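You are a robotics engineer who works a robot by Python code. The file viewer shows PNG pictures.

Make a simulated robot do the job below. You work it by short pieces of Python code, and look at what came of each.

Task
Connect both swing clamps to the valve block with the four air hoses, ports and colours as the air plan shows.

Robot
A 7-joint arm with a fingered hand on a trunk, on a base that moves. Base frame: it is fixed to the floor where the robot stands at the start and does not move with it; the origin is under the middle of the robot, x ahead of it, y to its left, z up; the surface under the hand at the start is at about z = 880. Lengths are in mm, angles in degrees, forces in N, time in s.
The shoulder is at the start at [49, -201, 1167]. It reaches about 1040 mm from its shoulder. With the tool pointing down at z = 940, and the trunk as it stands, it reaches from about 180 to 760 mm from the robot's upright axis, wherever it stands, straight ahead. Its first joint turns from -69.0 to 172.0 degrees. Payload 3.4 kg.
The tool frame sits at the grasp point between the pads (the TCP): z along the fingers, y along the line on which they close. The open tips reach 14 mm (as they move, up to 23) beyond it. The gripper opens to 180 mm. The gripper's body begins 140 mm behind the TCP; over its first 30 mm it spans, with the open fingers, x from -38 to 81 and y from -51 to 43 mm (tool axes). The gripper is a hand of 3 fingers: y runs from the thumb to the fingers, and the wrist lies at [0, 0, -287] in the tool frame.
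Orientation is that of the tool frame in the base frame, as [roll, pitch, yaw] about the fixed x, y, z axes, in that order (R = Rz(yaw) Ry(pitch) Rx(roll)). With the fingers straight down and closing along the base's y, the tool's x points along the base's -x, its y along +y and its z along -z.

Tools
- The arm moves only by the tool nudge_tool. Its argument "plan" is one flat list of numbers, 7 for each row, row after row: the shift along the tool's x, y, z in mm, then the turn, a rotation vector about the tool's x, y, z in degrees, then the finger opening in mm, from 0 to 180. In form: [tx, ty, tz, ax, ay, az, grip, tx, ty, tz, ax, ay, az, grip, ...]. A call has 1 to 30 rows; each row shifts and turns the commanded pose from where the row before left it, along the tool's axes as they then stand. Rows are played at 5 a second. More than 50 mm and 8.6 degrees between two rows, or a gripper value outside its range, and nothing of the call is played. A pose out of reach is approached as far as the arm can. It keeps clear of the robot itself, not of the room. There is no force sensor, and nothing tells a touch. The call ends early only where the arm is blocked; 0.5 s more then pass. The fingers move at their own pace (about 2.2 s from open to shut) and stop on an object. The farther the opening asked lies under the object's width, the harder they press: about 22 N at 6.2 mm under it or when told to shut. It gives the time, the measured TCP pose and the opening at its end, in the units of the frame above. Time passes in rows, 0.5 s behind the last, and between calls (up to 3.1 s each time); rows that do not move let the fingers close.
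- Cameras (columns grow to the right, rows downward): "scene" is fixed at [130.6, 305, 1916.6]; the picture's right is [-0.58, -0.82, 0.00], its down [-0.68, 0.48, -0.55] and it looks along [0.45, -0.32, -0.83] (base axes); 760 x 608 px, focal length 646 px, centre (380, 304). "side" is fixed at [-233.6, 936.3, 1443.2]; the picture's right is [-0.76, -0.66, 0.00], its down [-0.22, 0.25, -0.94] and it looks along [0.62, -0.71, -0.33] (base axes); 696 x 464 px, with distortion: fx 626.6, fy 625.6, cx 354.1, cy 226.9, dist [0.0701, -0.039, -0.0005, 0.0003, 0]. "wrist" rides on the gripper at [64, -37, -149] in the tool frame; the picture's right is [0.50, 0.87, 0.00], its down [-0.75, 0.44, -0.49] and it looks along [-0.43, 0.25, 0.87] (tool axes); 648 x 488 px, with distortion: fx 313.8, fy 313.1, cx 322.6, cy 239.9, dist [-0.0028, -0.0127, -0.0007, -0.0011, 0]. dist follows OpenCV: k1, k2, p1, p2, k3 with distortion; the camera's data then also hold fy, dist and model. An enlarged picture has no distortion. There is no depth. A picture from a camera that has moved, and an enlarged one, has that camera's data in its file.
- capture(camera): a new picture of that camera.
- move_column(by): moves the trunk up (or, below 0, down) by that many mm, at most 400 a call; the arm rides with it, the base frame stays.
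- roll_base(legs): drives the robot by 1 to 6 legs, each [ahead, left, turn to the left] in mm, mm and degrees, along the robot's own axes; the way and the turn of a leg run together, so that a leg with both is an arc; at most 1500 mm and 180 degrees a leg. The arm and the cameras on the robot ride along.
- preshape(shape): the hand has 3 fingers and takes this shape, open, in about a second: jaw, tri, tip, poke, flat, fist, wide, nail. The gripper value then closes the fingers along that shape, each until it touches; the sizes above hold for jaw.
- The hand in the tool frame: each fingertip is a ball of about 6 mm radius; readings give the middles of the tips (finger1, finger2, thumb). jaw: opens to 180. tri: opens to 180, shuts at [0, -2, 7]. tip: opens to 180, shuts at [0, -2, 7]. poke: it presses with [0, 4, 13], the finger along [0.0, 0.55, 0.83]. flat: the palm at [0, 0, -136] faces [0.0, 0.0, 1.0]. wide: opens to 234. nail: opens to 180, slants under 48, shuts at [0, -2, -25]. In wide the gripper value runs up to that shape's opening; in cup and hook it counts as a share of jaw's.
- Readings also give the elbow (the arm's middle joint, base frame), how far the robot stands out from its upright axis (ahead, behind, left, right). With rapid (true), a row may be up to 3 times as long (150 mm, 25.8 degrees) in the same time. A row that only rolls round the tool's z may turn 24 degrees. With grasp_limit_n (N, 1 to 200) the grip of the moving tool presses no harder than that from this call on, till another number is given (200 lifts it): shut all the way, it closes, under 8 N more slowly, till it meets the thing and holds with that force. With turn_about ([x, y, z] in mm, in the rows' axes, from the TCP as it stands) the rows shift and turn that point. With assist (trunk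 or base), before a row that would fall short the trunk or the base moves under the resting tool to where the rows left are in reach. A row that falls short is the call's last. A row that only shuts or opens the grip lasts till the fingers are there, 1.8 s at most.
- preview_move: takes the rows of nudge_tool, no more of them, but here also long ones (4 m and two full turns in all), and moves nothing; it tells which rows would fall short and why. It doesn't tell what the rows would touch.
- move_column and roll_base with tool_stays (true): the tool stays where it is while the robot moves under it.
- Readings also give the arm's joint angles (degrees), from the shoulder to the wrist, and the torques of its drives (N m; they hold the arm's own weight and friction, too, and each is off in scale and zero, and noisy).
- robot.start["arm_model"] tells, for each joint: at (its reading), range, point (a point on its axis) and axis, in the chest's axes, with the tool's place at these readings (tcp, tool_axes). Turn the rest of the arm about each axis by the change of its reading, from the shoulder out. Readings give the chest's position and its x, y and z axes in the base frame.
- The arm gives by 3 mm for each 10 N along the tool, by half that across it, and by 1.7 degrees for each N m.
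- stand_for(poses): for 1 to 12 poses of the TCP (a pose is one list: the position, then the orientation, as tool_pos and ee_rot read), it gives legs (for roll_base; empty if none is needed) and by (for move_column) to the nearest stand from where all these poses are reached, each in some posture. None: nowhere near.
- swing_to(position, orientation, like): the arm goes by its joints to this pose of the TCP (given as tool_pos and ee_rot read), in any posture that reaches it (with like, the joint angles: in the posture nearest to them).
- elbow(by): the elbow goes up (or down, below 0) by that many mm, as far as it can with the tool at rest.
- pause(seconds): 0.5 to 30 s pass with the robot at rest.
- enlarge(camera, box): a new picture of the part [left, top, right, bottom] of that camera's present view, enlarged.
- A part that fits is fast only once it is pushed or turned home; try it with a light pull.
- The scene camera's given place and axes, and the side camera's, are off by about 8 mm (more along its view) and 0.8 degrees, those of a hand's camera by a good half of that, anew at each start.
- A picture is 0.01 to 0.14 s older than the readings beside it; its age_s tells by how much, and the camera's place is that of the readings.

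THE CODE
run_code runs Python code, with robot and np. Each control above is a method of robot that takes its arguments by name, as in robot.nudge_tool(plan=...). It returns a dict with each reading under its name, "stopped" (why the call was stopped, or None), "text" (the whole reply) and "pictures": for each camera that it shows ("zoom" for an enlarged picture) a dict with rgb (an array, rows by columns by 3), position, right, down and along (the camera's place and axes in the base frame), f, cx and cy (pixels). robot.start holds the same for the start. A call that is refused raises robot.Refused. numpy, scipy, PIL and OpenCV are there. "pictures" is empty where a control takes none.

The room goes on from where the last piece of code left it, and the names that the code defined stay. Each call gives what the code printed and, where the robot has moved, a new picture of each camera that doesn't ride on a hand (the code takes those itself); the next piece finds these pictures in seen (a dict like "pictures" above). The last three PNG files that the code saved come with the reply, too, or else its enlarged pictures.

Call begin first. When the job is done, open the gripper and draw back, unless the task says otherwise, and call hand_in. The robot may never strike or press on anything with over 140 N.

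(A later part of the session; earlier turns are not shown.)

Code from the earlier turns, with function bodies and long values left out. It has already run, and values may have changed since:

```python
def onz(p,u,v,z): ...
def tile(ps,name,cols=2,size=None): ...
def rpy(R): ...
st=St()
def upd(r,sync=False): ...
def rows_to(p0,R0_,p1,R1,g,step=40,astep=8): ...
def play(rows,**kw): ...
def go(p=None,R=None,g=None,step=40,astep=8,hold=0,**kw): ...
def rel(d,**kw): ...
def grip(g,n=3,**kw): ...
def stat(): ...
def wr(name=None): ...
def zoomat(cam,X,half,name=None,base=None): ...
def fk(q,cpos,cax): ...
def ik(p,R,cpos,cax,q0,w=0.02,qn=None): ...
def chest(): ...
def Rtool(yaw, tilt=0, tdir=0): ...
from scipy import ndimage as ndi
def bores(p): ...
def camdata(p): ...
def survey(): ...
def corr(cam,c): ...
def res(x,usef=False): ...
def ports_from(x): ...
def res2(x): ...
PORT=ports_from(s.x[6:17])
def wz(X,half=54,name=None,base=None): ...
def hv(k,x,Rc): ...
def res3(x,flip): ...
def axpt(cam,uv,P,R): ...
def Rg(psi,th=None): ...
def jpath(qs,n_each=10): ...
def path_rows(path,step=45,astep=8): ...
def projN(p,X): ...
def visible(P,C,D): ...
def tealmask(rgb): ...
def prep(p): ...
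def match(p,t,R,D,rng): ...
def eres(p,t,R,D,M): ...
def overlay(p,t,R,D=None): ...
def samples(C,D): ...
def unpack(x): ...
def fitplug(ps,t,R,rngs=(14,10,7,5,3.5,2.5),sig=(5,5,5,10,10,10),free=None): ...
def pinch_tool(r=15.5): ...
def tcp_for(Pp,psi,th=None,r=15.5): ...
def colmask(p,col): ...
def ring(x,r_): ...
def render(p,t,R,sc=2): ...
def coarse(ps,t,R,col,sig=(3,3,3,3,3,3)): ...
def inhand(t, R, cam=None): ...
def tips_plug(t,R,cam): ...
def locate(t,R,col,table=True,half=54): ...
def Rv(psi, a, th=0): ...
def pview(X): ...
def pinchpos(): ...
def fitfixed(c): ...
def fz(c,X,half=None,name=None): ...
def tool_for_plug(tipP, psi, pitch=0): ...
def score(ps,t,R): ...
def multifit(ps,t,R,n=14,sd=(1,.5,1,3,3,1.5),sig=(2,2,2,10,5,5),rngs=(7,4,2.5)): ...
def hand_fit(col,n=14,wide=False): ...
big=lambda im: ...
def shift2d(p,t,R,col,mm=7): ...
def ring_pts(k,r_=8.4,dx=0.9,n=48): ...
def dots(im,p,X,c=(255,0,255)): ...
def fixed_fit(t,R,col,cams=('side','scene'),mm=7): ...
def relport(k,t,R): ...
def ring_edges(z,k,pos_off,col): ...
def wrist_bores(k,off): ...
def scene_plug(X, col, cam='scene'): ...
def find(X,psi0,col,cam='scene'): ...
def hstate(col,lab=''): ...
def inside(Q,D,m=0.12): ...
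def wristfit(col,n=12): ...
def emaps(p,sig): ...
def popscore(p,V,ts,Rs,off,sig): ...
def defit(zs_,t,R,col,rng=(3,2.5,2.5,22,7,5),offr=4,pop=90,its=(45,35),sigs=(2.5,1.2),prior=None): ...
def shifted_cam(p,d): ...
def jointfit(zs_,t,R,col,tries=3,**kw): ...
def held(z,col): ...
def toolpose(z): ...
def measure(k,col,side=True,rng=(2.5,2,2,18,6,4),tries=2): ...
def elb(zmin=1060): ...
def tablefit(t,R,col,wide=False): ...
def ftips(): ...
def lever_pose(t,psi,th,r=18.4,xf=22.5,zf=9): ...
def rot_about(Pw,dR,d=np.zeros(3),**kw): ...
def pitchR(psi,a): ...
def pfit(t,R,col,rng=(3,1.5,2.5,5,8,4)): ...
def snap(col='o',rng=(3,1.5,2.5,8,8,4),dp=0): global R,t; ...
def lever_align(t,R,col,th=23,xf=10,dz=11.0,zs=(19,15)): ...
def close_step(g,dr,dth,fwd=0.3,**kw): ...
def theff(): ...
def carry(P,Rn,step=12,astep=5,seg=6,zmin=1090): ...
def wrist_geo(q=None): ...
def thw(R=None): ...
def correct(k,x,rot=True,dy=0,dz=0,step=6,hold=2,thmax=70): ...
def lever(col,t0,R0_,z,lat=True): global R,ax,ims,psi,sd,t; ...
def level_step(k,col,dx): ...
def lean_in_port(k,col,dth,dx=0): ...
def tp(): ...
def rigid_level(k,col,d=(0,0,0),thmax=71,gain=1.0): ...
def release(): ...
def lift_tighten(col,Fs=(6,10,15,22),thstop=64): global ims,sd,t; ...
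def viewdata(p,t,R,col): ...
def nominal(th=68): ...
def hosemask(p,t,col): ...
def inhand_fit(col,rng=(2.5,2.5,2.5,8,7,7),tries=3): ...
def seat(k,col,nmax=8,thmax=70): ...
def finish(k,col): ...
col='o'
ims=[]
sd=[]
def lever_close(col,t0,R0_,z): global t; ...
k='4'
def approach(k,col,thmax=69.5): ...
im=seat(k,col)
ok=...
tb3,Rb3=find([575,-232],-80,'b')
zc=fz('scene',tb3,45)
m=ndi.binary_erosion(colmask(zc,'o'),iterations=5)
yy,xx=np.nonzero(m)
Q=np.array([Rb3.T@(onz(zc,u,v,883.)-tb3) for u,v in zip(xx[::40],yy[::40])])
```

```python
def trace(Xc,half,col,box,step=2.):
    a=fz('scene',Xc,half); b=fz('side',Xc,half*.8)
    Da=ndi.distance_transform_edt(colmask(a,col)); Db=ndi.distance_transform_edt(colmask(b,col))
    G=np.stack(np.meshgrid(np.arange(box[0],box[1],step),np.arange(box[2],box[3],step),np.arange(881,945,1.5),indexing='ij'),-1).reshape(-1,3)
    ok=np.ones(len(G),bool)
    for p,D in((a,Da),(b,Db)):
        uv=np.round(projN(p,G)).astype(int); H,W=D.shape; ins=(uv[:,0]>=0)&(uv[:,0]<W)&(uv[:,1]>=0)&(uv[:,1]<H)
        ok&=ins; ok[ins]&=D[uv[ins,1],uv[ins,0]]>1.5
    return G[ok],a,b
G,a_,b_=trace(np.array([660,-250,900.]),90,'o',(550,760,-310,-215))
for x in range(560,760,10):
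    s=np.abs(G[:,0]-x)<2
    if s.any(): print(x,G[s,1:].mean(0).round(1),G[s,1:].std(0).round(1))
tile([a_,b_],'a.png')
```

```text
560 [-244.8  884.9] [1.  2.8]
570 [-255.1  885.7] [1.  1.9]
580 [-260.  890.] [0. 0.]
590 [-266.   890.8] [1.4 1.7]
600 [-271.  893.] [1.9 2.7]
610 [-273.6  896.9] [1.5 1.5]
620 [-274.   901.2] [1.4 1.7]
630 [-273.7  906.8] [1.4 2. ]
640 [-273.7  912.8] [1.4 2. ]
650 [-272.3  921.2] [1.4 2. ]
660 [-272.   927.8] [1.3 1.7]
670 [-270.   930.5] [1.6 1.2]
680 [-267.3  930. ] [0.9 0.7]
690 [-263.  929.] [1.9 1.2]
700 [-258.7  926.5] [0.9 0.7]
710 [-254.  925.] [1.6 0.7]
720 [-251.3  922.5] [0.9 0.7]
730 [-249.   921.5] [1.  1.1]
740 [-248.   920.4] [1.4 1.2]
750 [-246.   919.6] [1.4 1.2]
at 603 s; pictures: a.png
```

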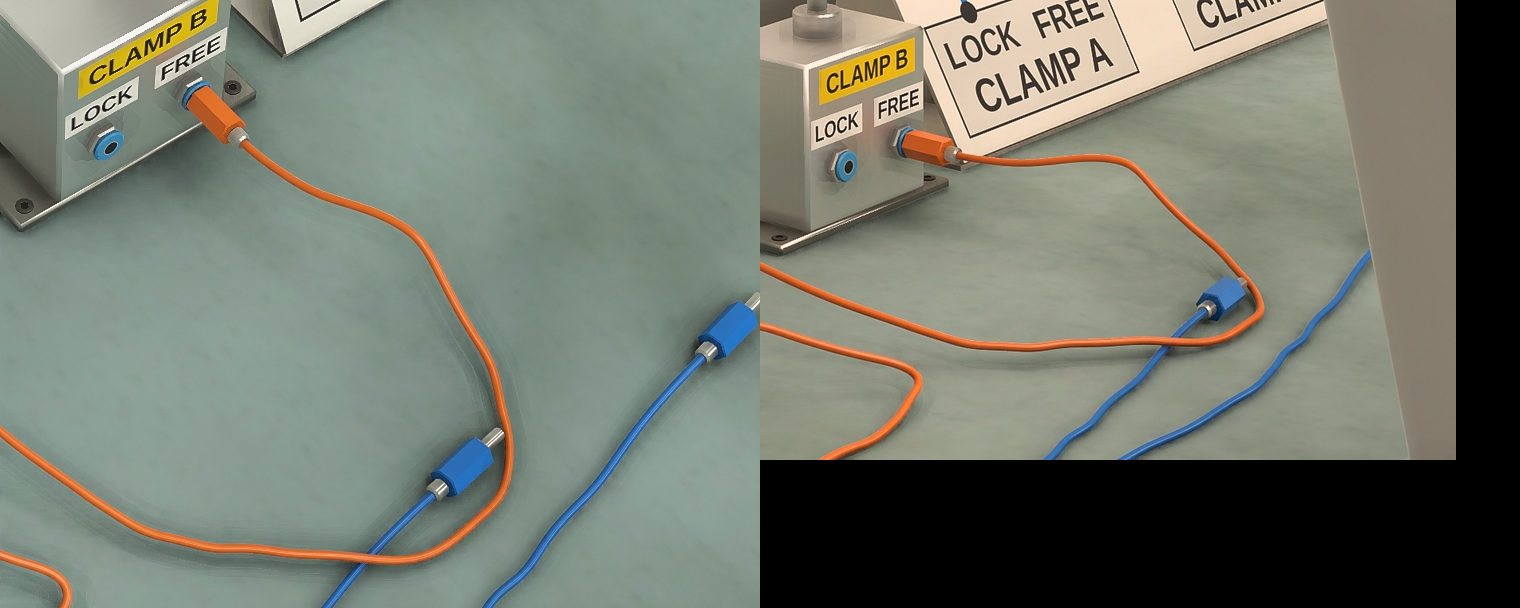

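```python
st.cp=st.p.copy(); st.cR=st.R.copy()
Rv=Rg(30,0)
go([662,-266,1010],Rv,g=44,step=30,astep=6,hold=1); stat(); print(st.r['elbow'])
st.cp=st.p.copy(); go([662,-266,903],step=12,hold=1); im=[fz('side',np.array([660,-268,915.]),50)]
grip(0,6,grasp_limit_n=5); stat(); im.append(fz('side',np.array([660,-268,915.]),50)); im.append(wr())
go([650,-262,965],step=8,hold=1); im.append(fz('side',np.array([620,-250,930.]),90))
tile(im,'a.png')
```

```text
t 606.0 p [ 659.7 -263.7 1011.3] rpy [-179.9   -0.2  179.7] err [-2.3  2.3  1.3] [-0.1  0.2 -0.3] gap 44.9 tips [[24.6, 13.6, 6.9], [-24.1, 14.0, 6.6], [-1.0, -28.7, 7.6]] q [55.9, 65.2, -43.7, 100.8, 78.1, -106.2, -61.5]
[308.1, -332.5, 1213.5]
t 611.4 p [ 660.4 -268.6  901.4] rpy [-179.9   -0.2  179.7] err [-1.6 -2.6 -1.6] [-0.1  0.2 -0.3] gap 0.0 tips [[5.3, 2.9, 8.5], [-4.2, 4.0, 7.6], [0.0, -3.9, 7.8]] q [47.8, 64.8, -48.8, 97.7, 73.0, -93.4, -63.5]
at 614 s; pictures: scene, side, a.png
```

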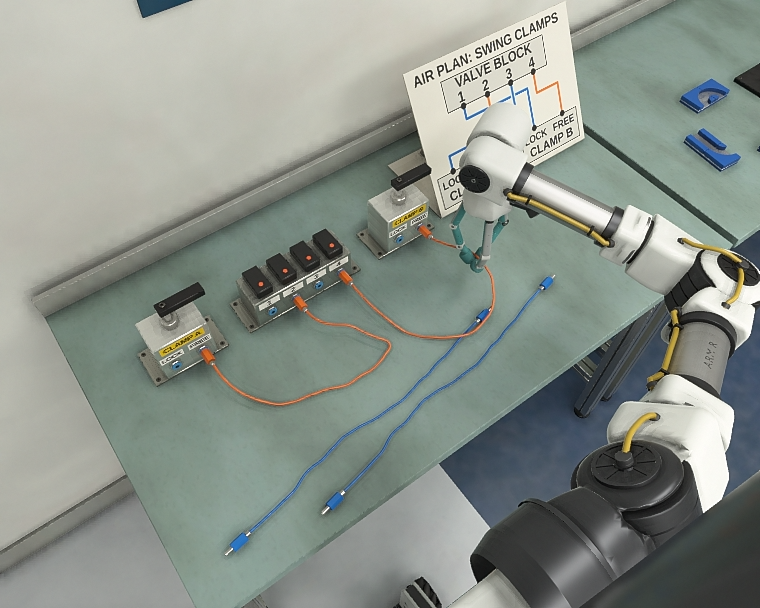

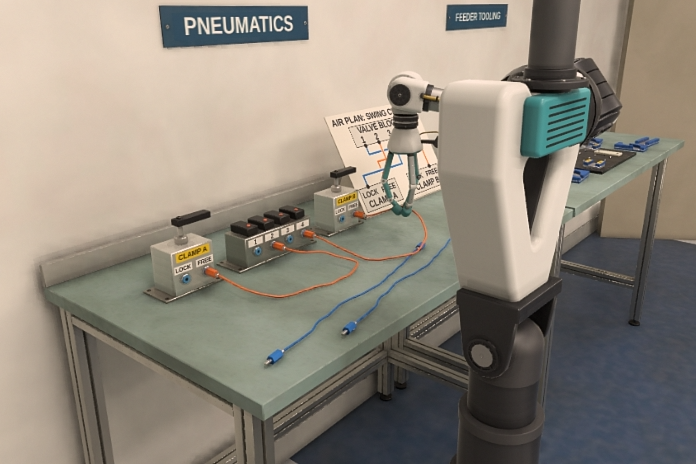

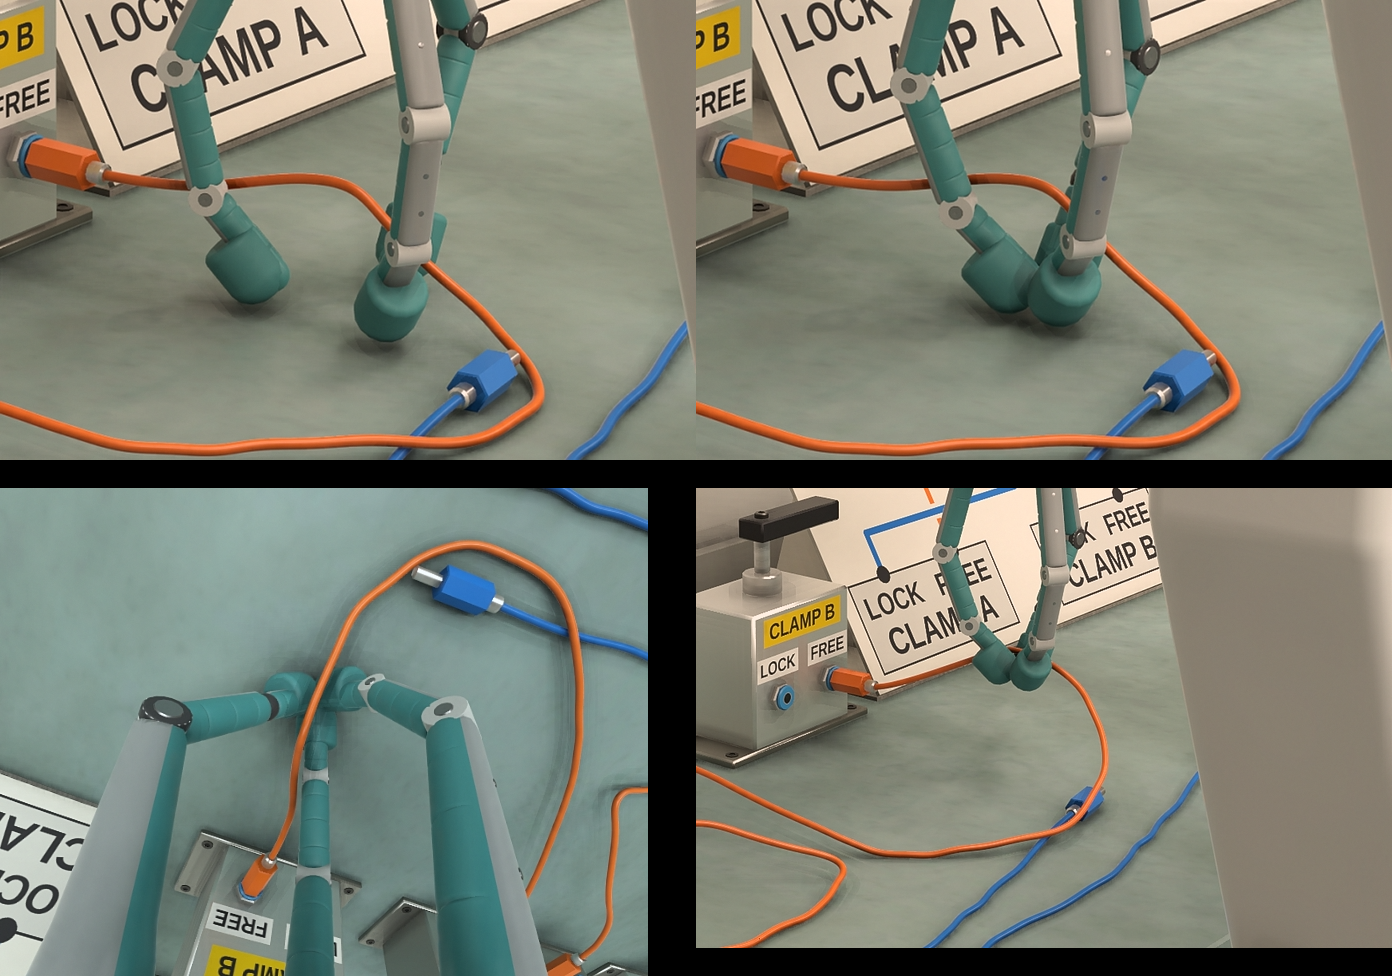

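```python
im=[]
go([630,-280,1000],step=8,hold=1); im.append(fz('scene',np.array([650,-250,930.]),130)); stat()
go([655,-355,990],Rg(60,0),step=8,astep=4,hold=1); im.append(fz('side',np.array([650,-250,930.]),120)); stat()
go([660,-365,905],step=8,hold=1); im.append(fz('scene',np.array([650,-250,900.]),130)); stat(); im.append(wr())
tile(im,'a.png')
```

```text
t 615.4 p [ 632.7 -281.9  998.5] rpy [-179.9   -0.2  179.7] err [ 2.7 -1.9 -1.5] [-0.1  0.2 -0.3] gap 0.0 tips [[4.7, 4.0, 7.2], [-4.8, 4.3, 8.7], [0.4, -2.6, 7.2]] q [52.4, 71.2, -43.6, 104.6, 80.5, -102.1, -62.0]
t 617.9 p [ 658.  -355.7  988. ] rpy [ 180.    -0.2 -150.3] err [ 3.  -0.7 -2. ] [-0.1   0.17 -0.3 ] gap 0.0 tips [[5.0, 3.9, 7.4], [-5.2, 5.4, 9.0], [0.4, -2.6, 7.2]] q [55.4, 68.8, -45.2, 89.8, 77.2, -101.0, -104.9]
t 620.5 p [ 661.  -367.7  903.1] rpy [ 179.9   -0.2 -150.3] err [ 1.  -2.7 -1.9] [-0.01  0.22 -0.3 ] gap 0.0 tips [[5.7, 4.0, 7.9], [-4.8, 5.3, 8.4], [0.4, -2.6, 7.2]] q [49.5, 67.0, -48.4, 84.4, 74.5, -91.2, -108.1]
at 621 s; pictures: scene, side, a.png
```

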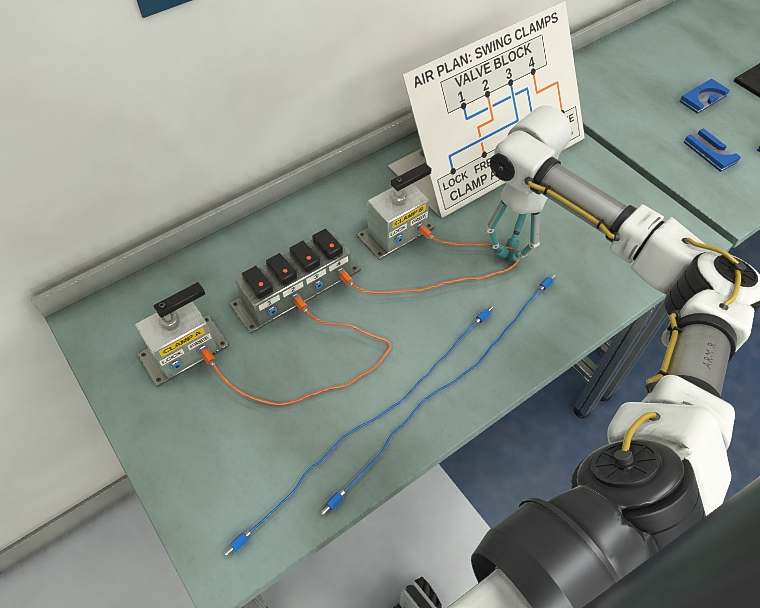

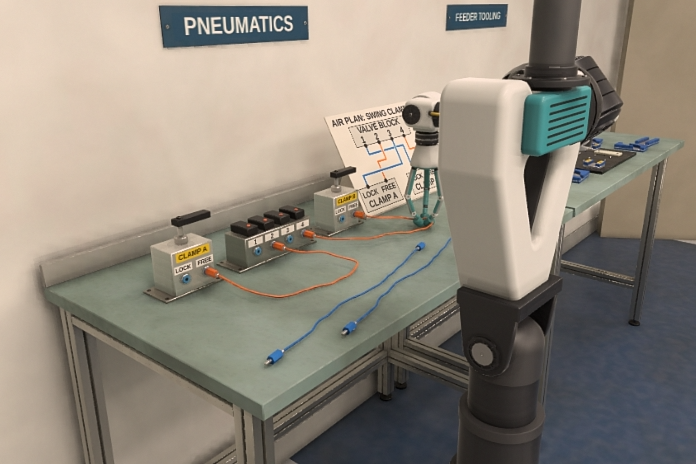

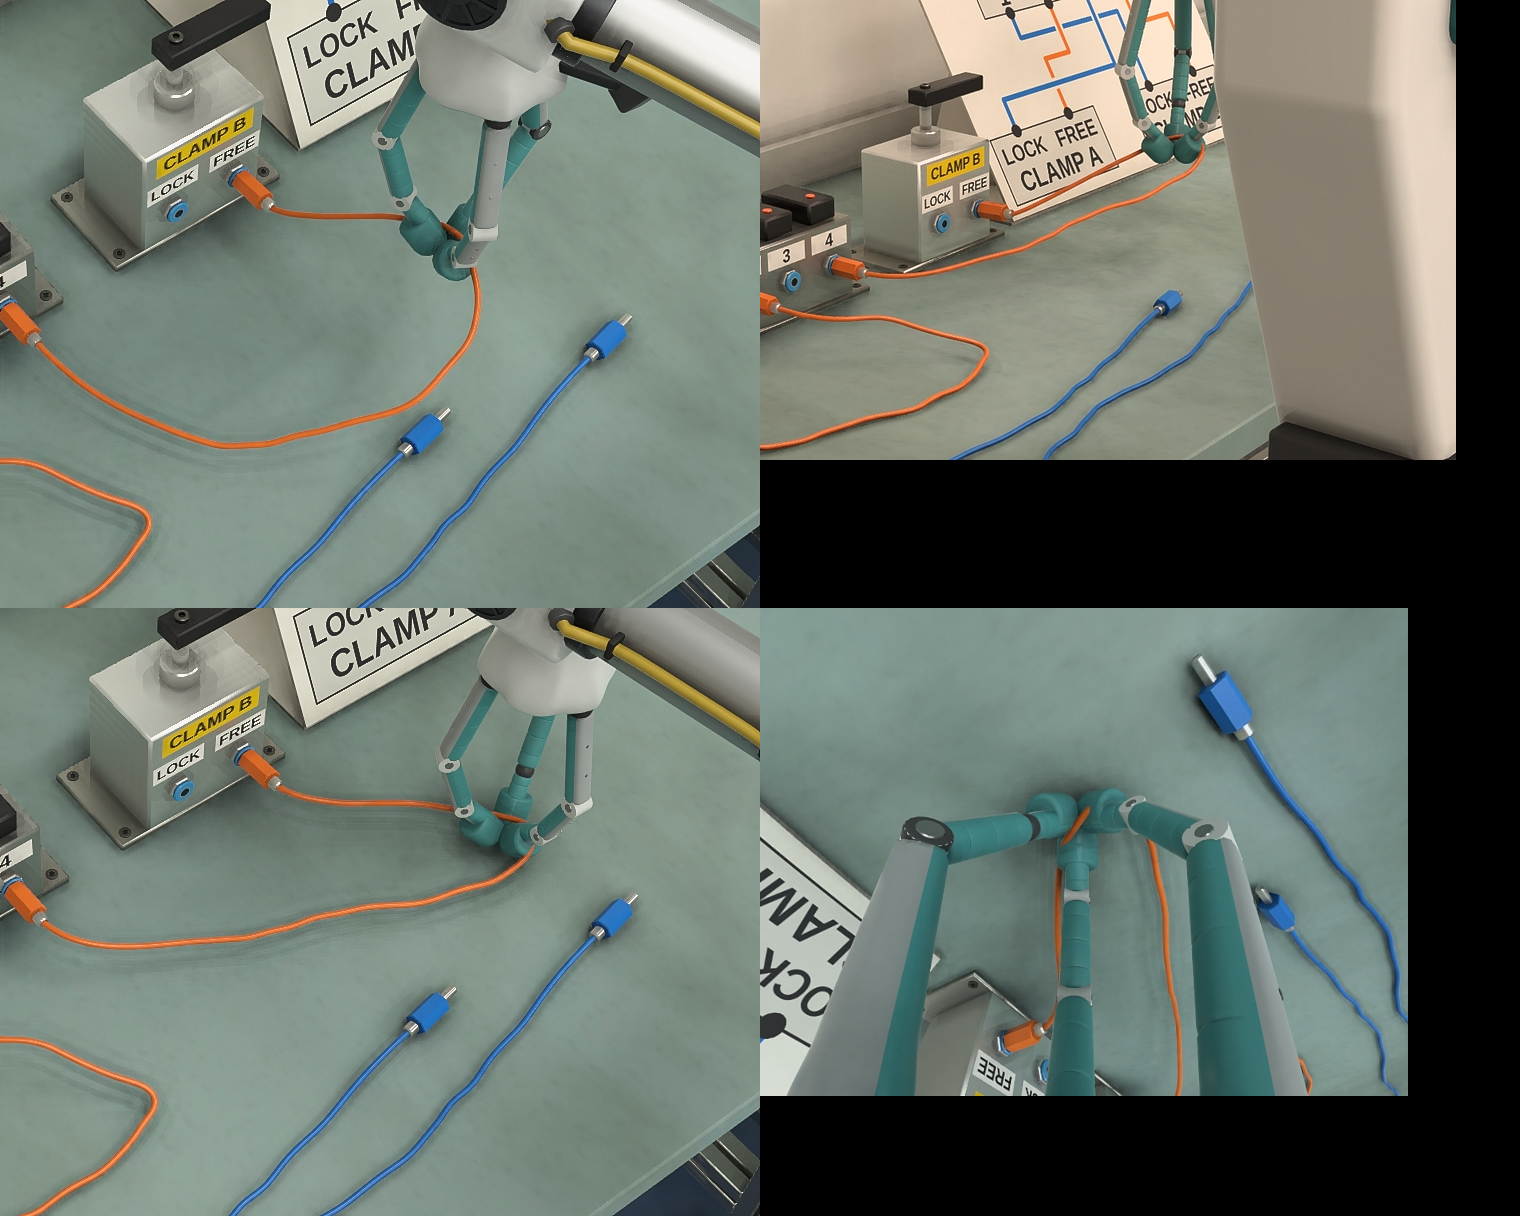

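```python
im=[]
go([662,-345,902],step=5,hold=1); im.append(fz('scene',np.array([650,-250,900.]),130))
grip(24,4); im.append(fz('scene',np.array([650,-250,900.]),130))
go([666,-325,902],step=4,hold=2); im.append(fz('scene',np.array([650,-250,900.]),130)); im.append(wr())
tile(im,'a.png')
```

```text
at 625 s; pictures: scene, side, a.png
```

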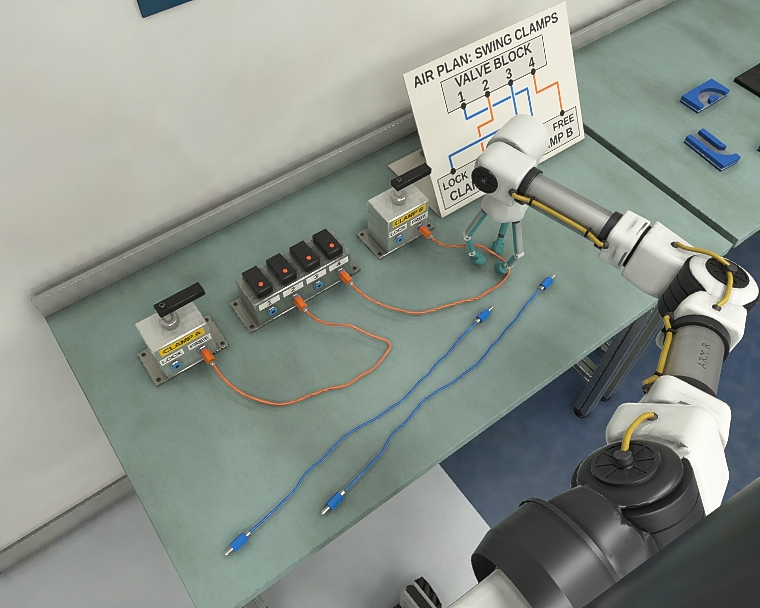

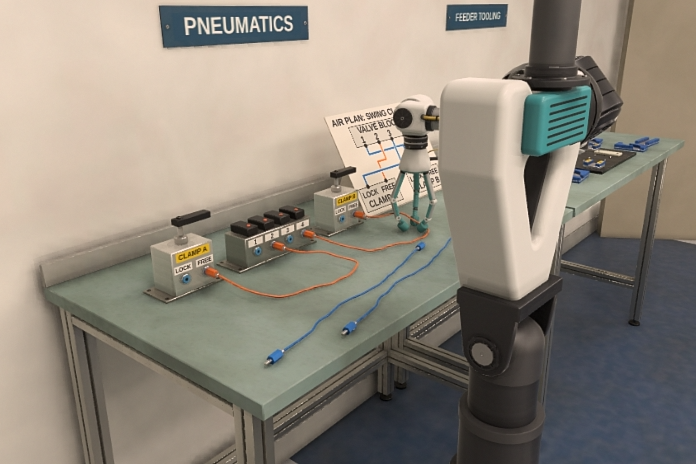

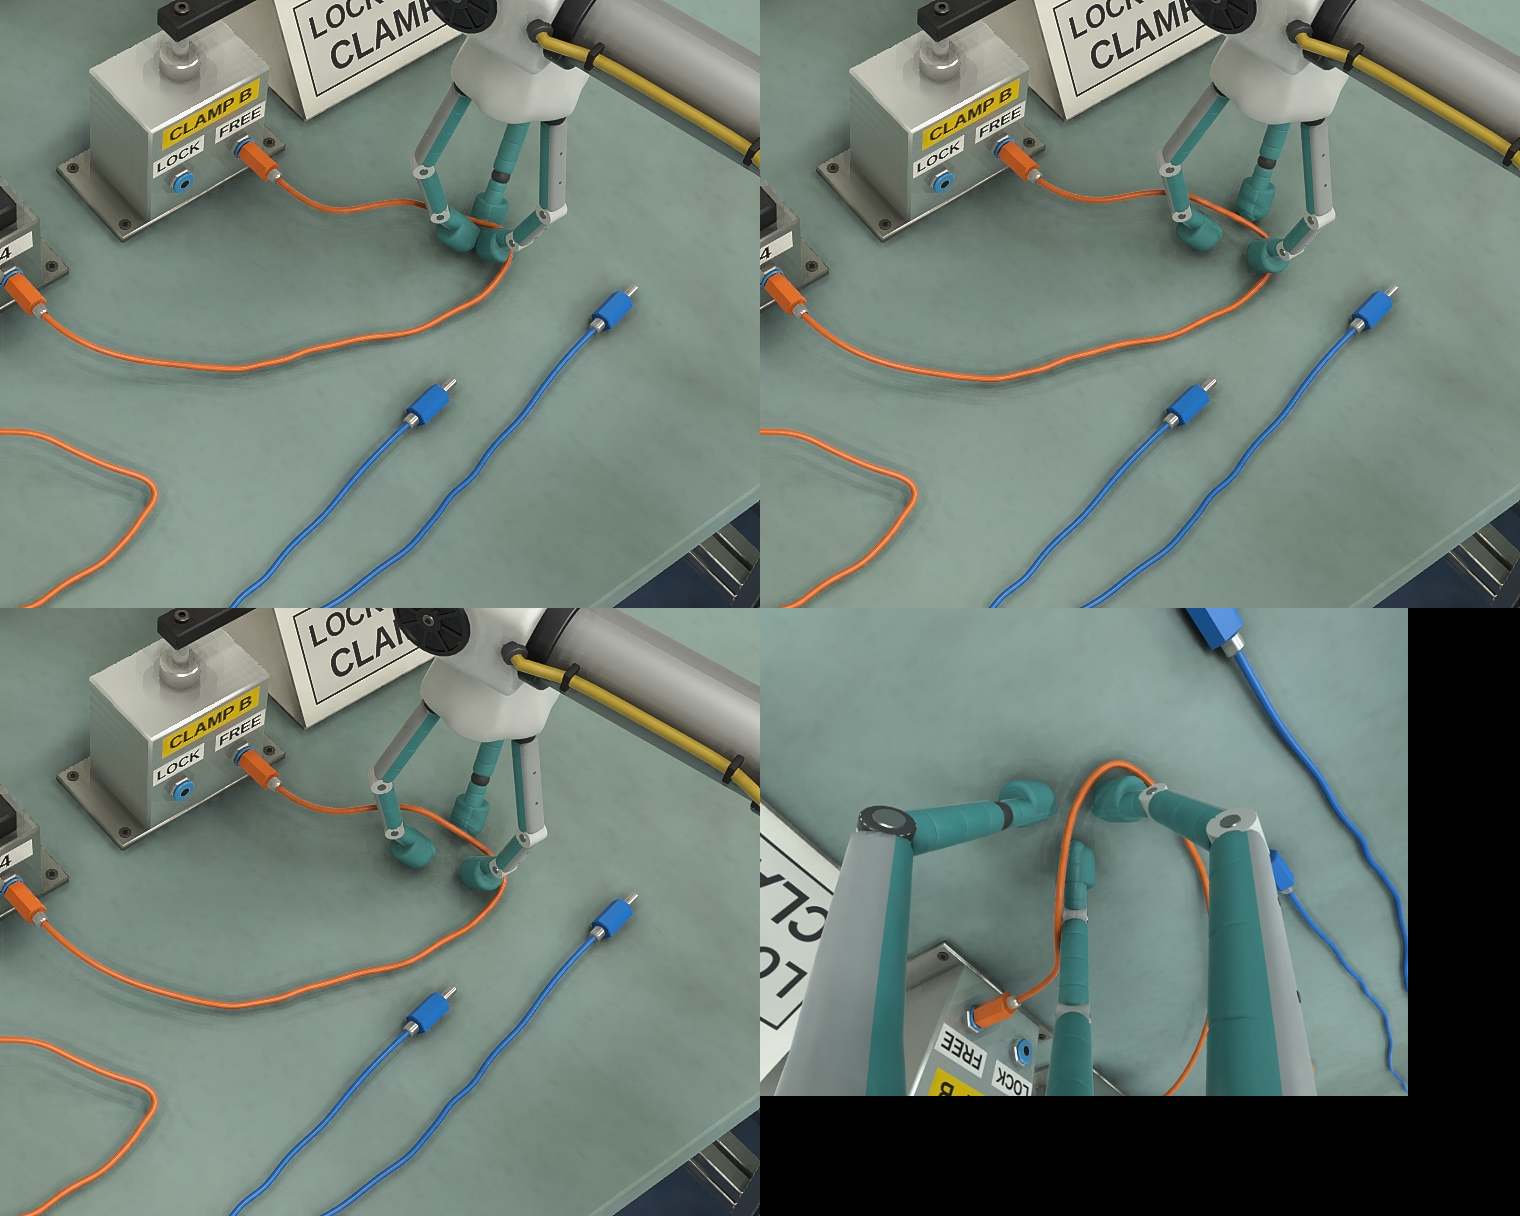

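```python
im=[]
go([690,-350,901],step=5); go([735,-345,901],step=5,hold=2); im.append(fz('scene',np.array([650,-250,900.]),130))
go([738,-325,901],step=3,hold=2); im.append(fz('scene',np.array([650,-250,900.]),130)); im.append(wr())
tile(im,'a.png')
```

```text
at 632 s; pictures: scene, side, a.png
```

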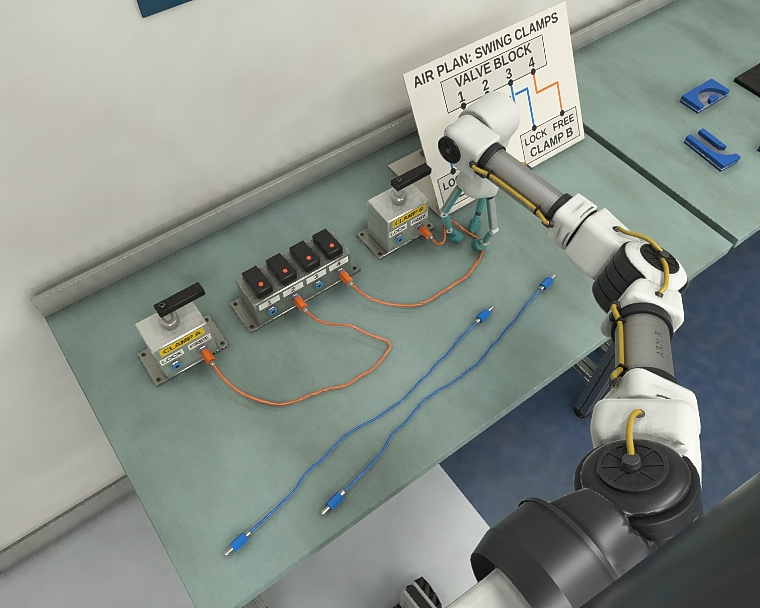

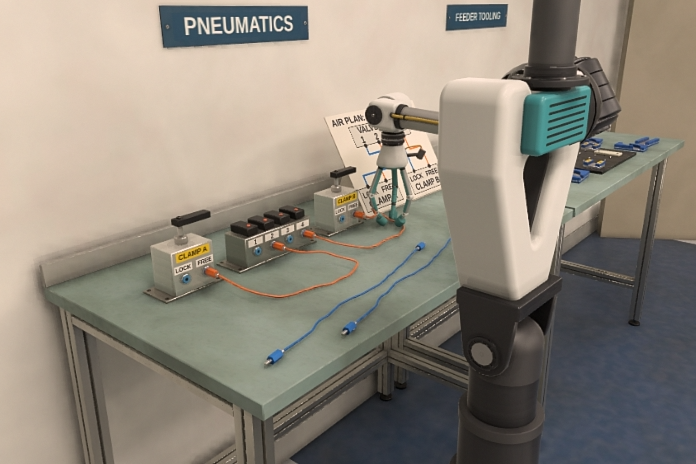

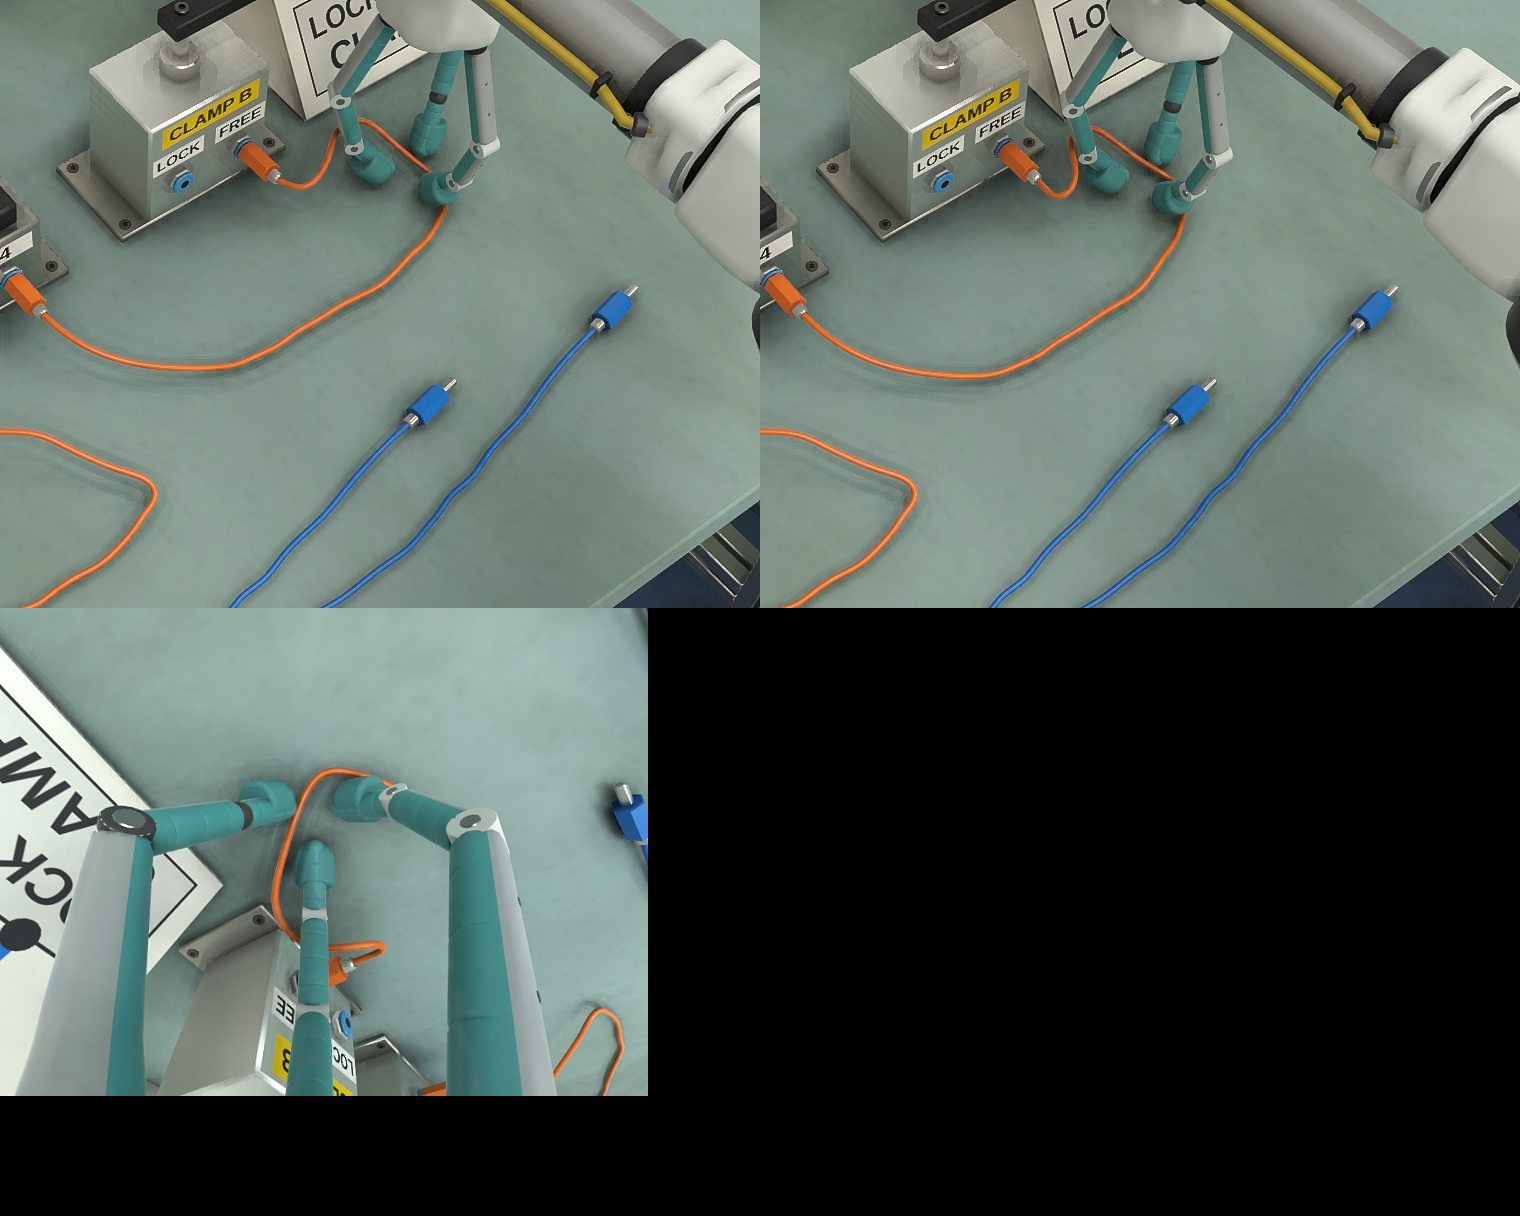

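```python
im=[]
go([730,-330,935],step=3,hold=2); im.append(fz('scene',np.array([650,-250,900.]),130))
go([690,-350,1040],step=15,hold=2); im.append(fz('scene',np.array([650,-250,900.]),130)); im.append(fz('side',np.array([680,-250,900.]),90)); im.append(wr()); stat()
tile(im,'a.png')
```

```text
t 636.5 p [ 688.8 -353.  1038. ] rpy [ 180.    -0.2 -150.2] err [-1.2 -3.  -2. ] [-0.1   0.17 -0.2 ] gap 23.6 tips [[15.7, 8.8, 7.2], [-16.2, 8.4, 7.3], [-1.1, -17.4, 7.3]] q [65.2, 63.1, -47.0, 82.3, 75.1, -107.8, -107.2]
at 637 s; pictures: scene, side, a.png
```

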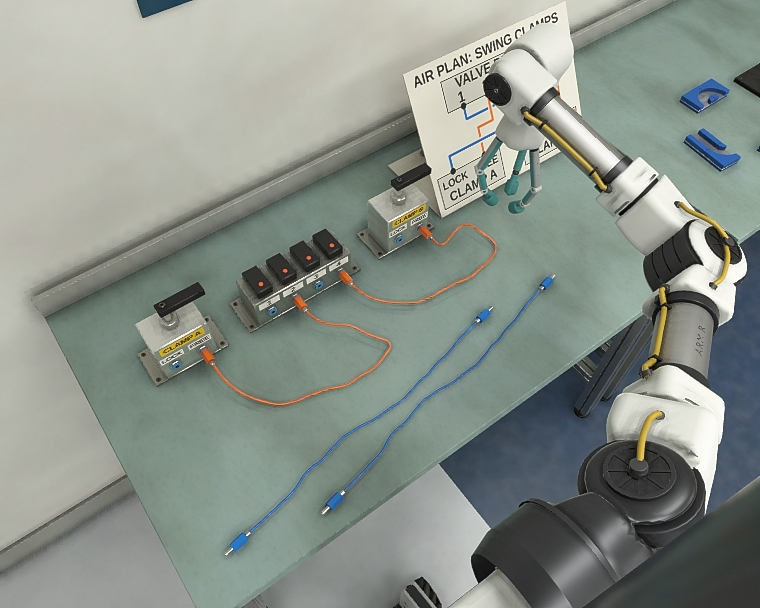

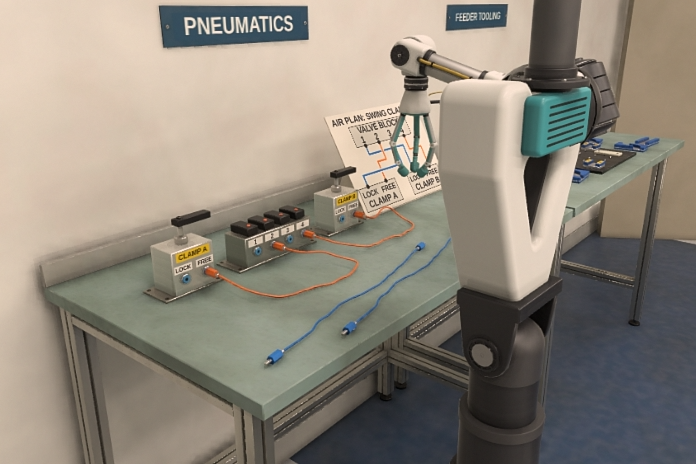

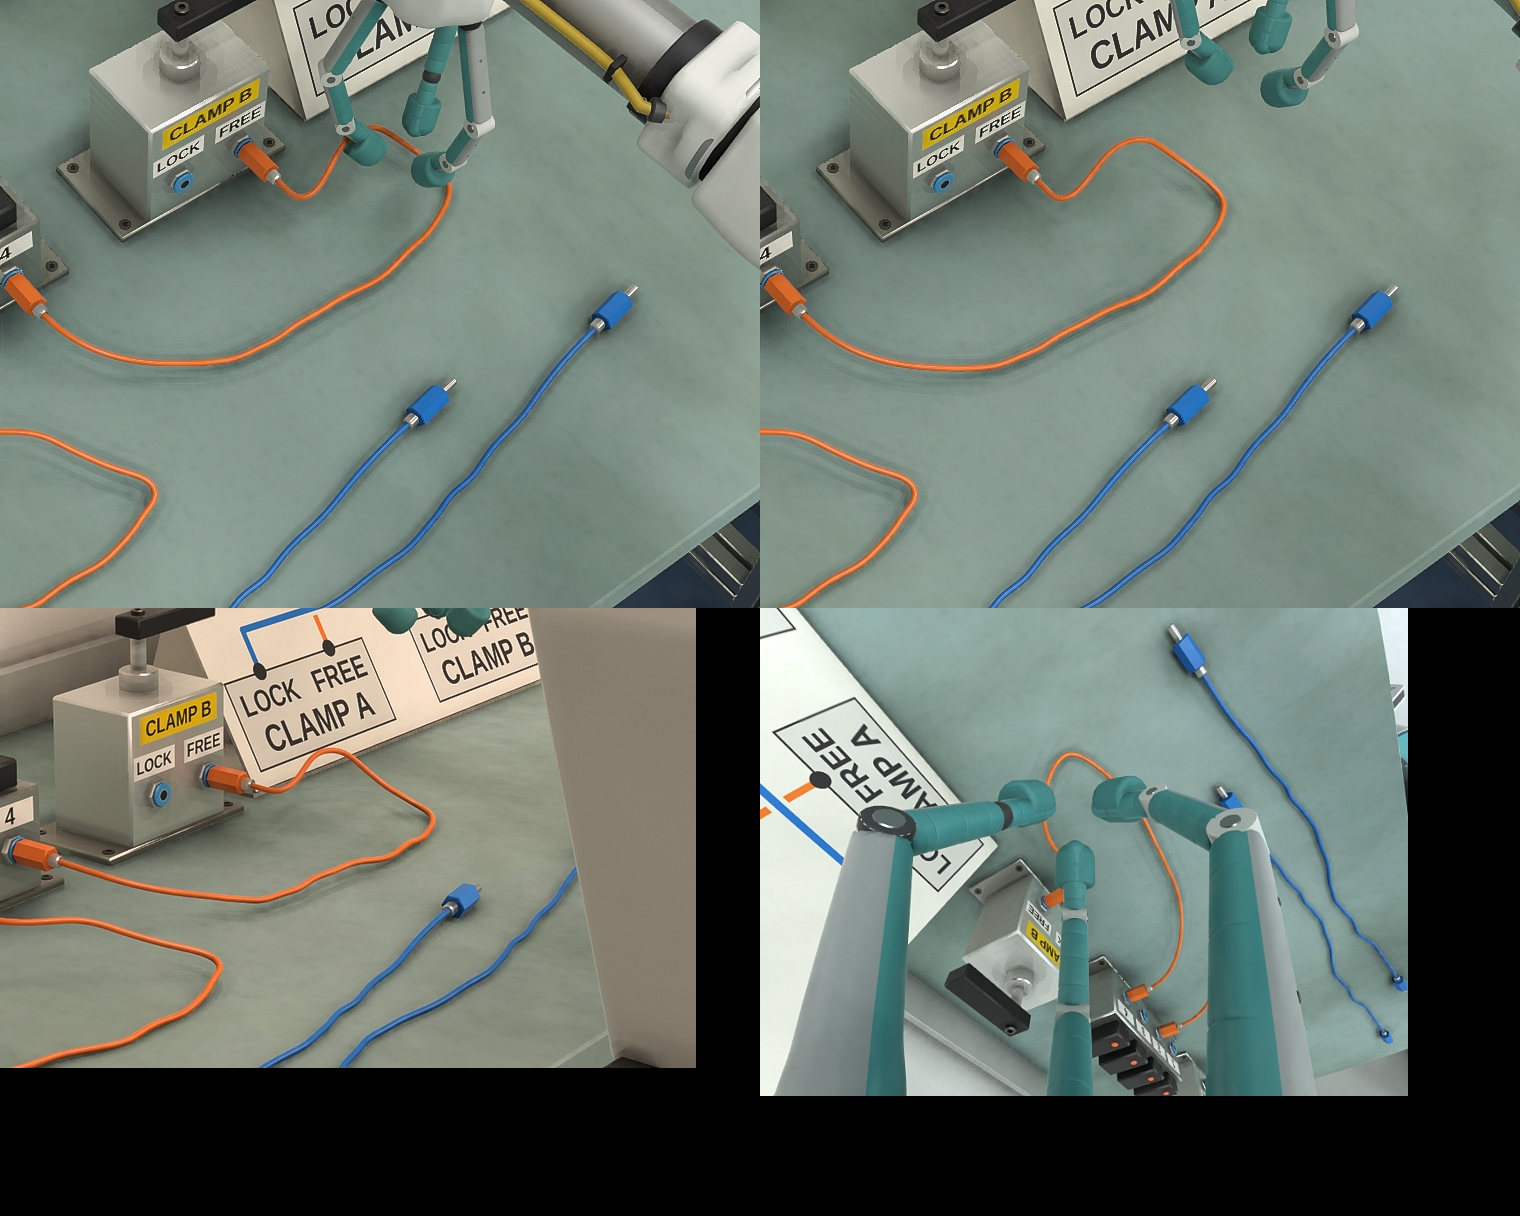

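```python
col='b'; st.aw=.8; st.cp=st.p.copy(); st.cR=st.R.copy()
t,R=find([575,-232],-80,'b',cam='side'); t[:2]=tb3[:2]; R=Rb3; psi=rpy(R)[2]
P,Rn=lever_pose(np.array([t[0],t[1],886.9]),psi,23,xf=9.5,zf=30)
go([640,-280,1030],Rg(-10,12),g=24,step=30,astep=7)
go(P+[0,0,70],Rn,g=24,step=30,astep=7,hold=1); st.cp=st.p.copy(); st.cR=st.R.copy(); stat(); print(st.r['elbow'])
if not st.bad and st.r['joint angles'][5]<-15:
    t,R,z=lever_align(t,R,col,xf=9.5); stat(); print(st.r['elbow'])
    tile([overlay(z,t,R),wr(),(colmask(z,'b')[...,None]*[255,0,0]+prep(z)['occ'][...,None]*[0,255,0]).astype(np.uint8)],'a.png')
```

```text
found [ 576.06 -233.85  887.  ] -78.3 93
t 641.9 p [ 573.7 -222.2  987.3] rpy [168.   20.2  69. ] err [0. 0. 0.] [0. 0. 0.] gap 23.6 tips [[15.7, 8.8, 7.2], [-16.2, 8.4, 7.3], [-1.1, -17.4, 7.3]] q [46.4, 68.9, -50.7, 131.2, 58.9, -113.5, 70.2]
[277.2, -344.1, 1197.1]
[ 575.86 -232.8   888.07] [  0.03   0.48 -78.38] [416, 415] [91]
0.5 -1.5 [ 576.33 -233.63  887.16] [ -0.01   0.45 -78.37] [88] [[-15.5, 16.1, 7.4], [9.4, -0.4, 18.5], [-14.4, -15.0, 7.9]]
0.5 0 [ 575.35 -233.44  886.86] [ -0.05   0.45 -78.35] [86] [[-15.6, 16.0, 3.9], [9.5, -0.3, 15.0], [-14.2, -15.1, 4.3]]
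t 646.1 p [ 574.8 -222.9  901.2] rpy [167.   20.7  69.2] err [ 0.66  0.43 -0.6 ] [ 0.24 -0.26 -0.28] gap 23.6 tips [[15.7, 8.8, 7.2], [-16.2, 8.4, 7.3], [-1.1, -17.4, 7.3]] q [38.2, 67.3, -56.3, 127.3, 47.3, -104.6, 70.9]
[266.5, -336.8, 1168.4]
at 646 s; pictures: scene, side, a.png
```

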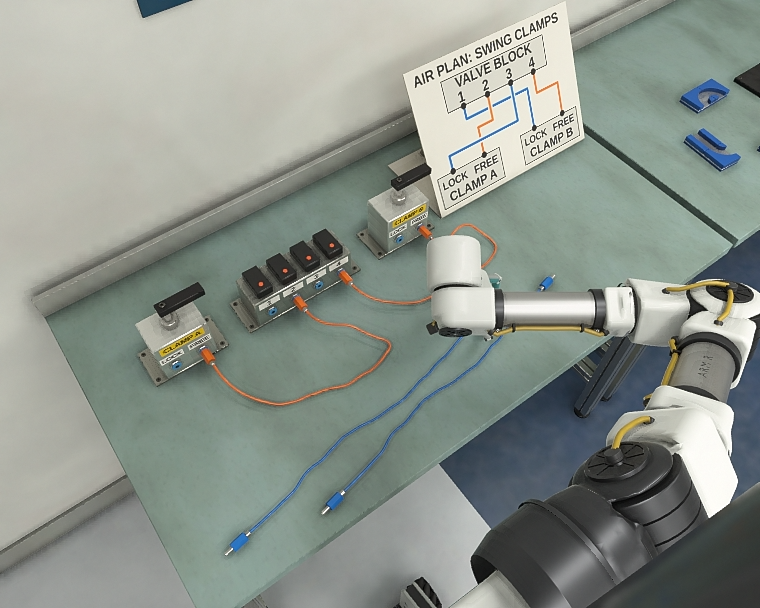

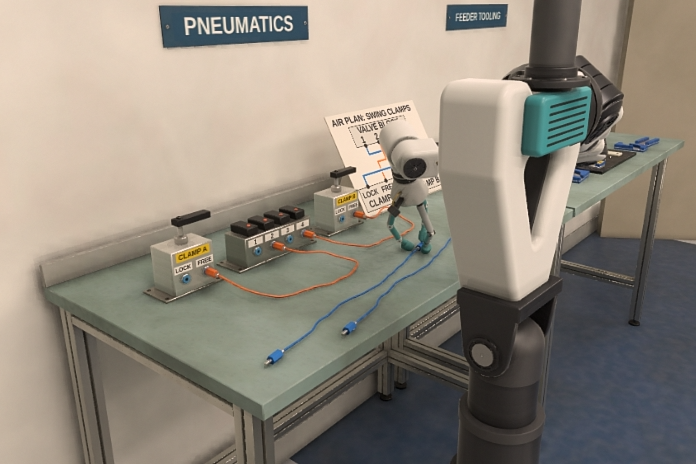

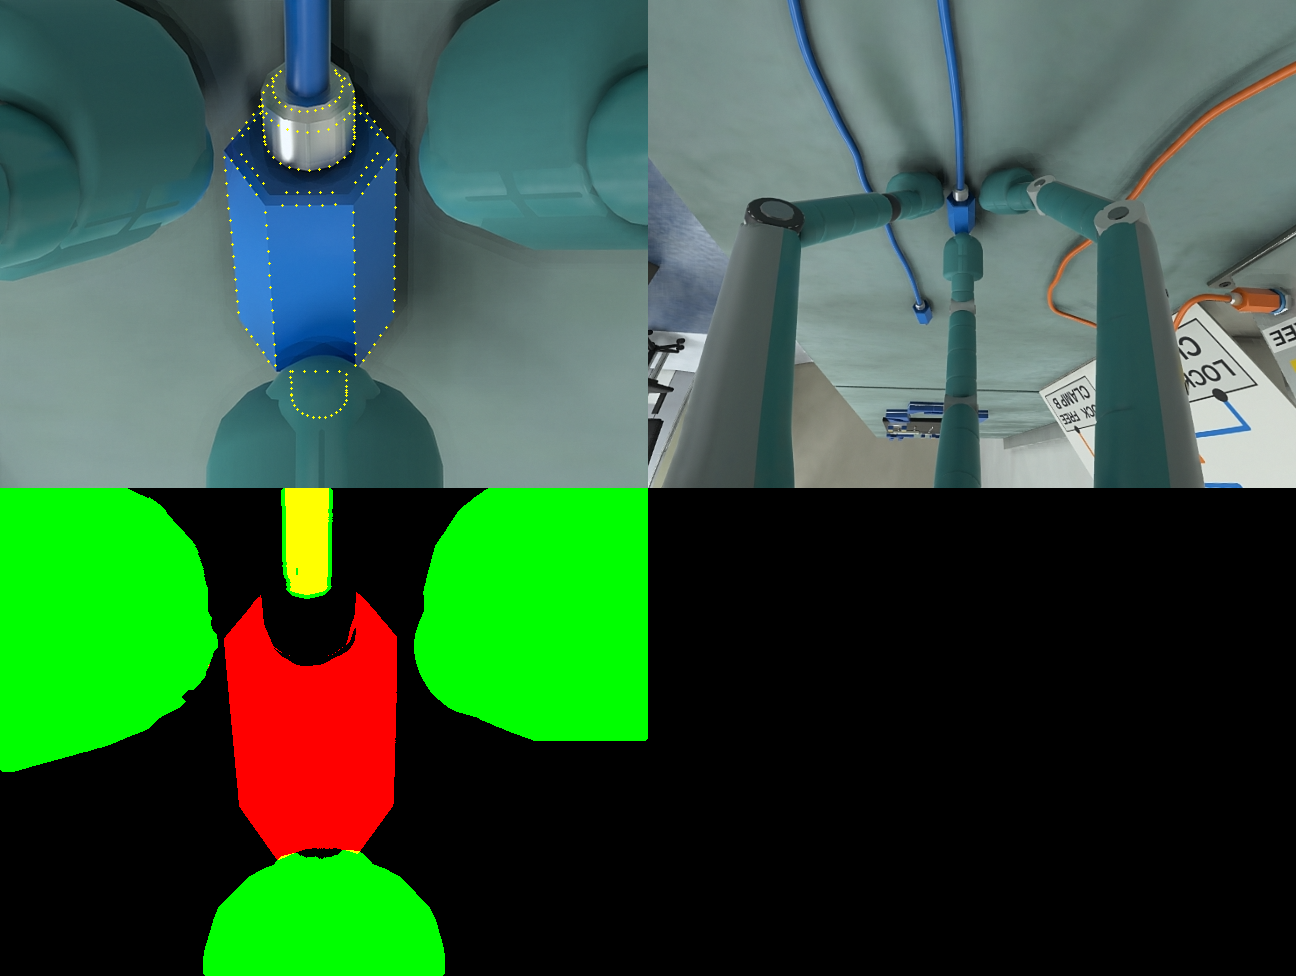

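```python
st.cp=st.p.copy()
ok=lever_close(col,t,R,z); im=[ims[0],ims[-1]]
T=np.array(tp())
if ok and (T[0][2]+T[2][2])/2<-1.6:
    st.aw=.4; lift_tighten(col,Fs=(6,10,14,18),thstop=57); im+=ims
tile(im[:5]+[sd[-1]],'a.png',cols=3,size=(486,366))
```

```text
rpy [ -0.2  15.2 -78.5] z 889.6 [309, 306] [78] tips [[-11.3, 16.5, -4.4], [9.6, 1.7, 12.8], [-11.3, -12.9, -3.5]] gap 22.4 err [0.3 0.9 2.3]
   r [18.0, 18.0, 16.3]
rpy [ -0.2  16.9 -79.2] z 889.3 [297, 294] [65] tips [[-4.6, 11.9, -2.6], [11.7, 0.8, 11.2], [-5.4, -12.1, -3.7]] gap 20.8 err [ 0.7 -0.9  0.8]
   r [13.4, 14.6, 14.7]
rpy [ -0.3  16.9 -79.2] z 890.2 [275, 273] [66] tips [[-4.2, 11.5, -2.2], [10.4, 1.3, 11.8], [-3.9, -12.2, -3.1]] gap 18.4 err [ 0.7 -0.1  0.2]
   r [12.8, 14.0, 14.2]
rpy [ -1.4  17.1 -79.3] z 890.9 [255, 248] [71] tips [[-4.4, 11.8, -2.2], [8.1, 0.4, 12.2], [-3.6, -12.1, -3.5]] gap 18.6 err [-0.5  2.   0.4]
   r [13.1, 12.7, 14.2]
rpy [  1.   23.2 -75.2] z 900.7 [151, 149] [66] tips [[-3.7, 11.1, -4.0], [5.8, 0.1, 12.7], [-3.3, -11.1, -4.0]] gap 18.6 err [ 0.  -0.5 -1.8]
   r [12.7, 11.9, 13.7]
theff 56.389611502946934
rpy [  1.6  23.5 -75.5] z 900.7 [147, 147] [60] tips [[-4.1, 11.1, -4.2], [6.4, 0.2, 13.3], [-3.6, -11.1, -3.9]] gap 18.5 err [ 0.1 -0.5 -1.7]
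   r [12.7, 13.1, 13.7]
6 theff 56.628812151180895
rpy [ -2.6  28.8 -79. ] z 901.2 [121, 120] [49] tips [[-2.9, 10.8, -4.1], [5.3, 0.7, 11.6], [-2.2, -10.5, -4.1]] gap 17.8 err [ 0.1 -0.4 -1.8]
   r [12.7, 10.5, 12.9]
10 theff 62.04590421378464
at 655 s; pictures: scene, side, a.png
```

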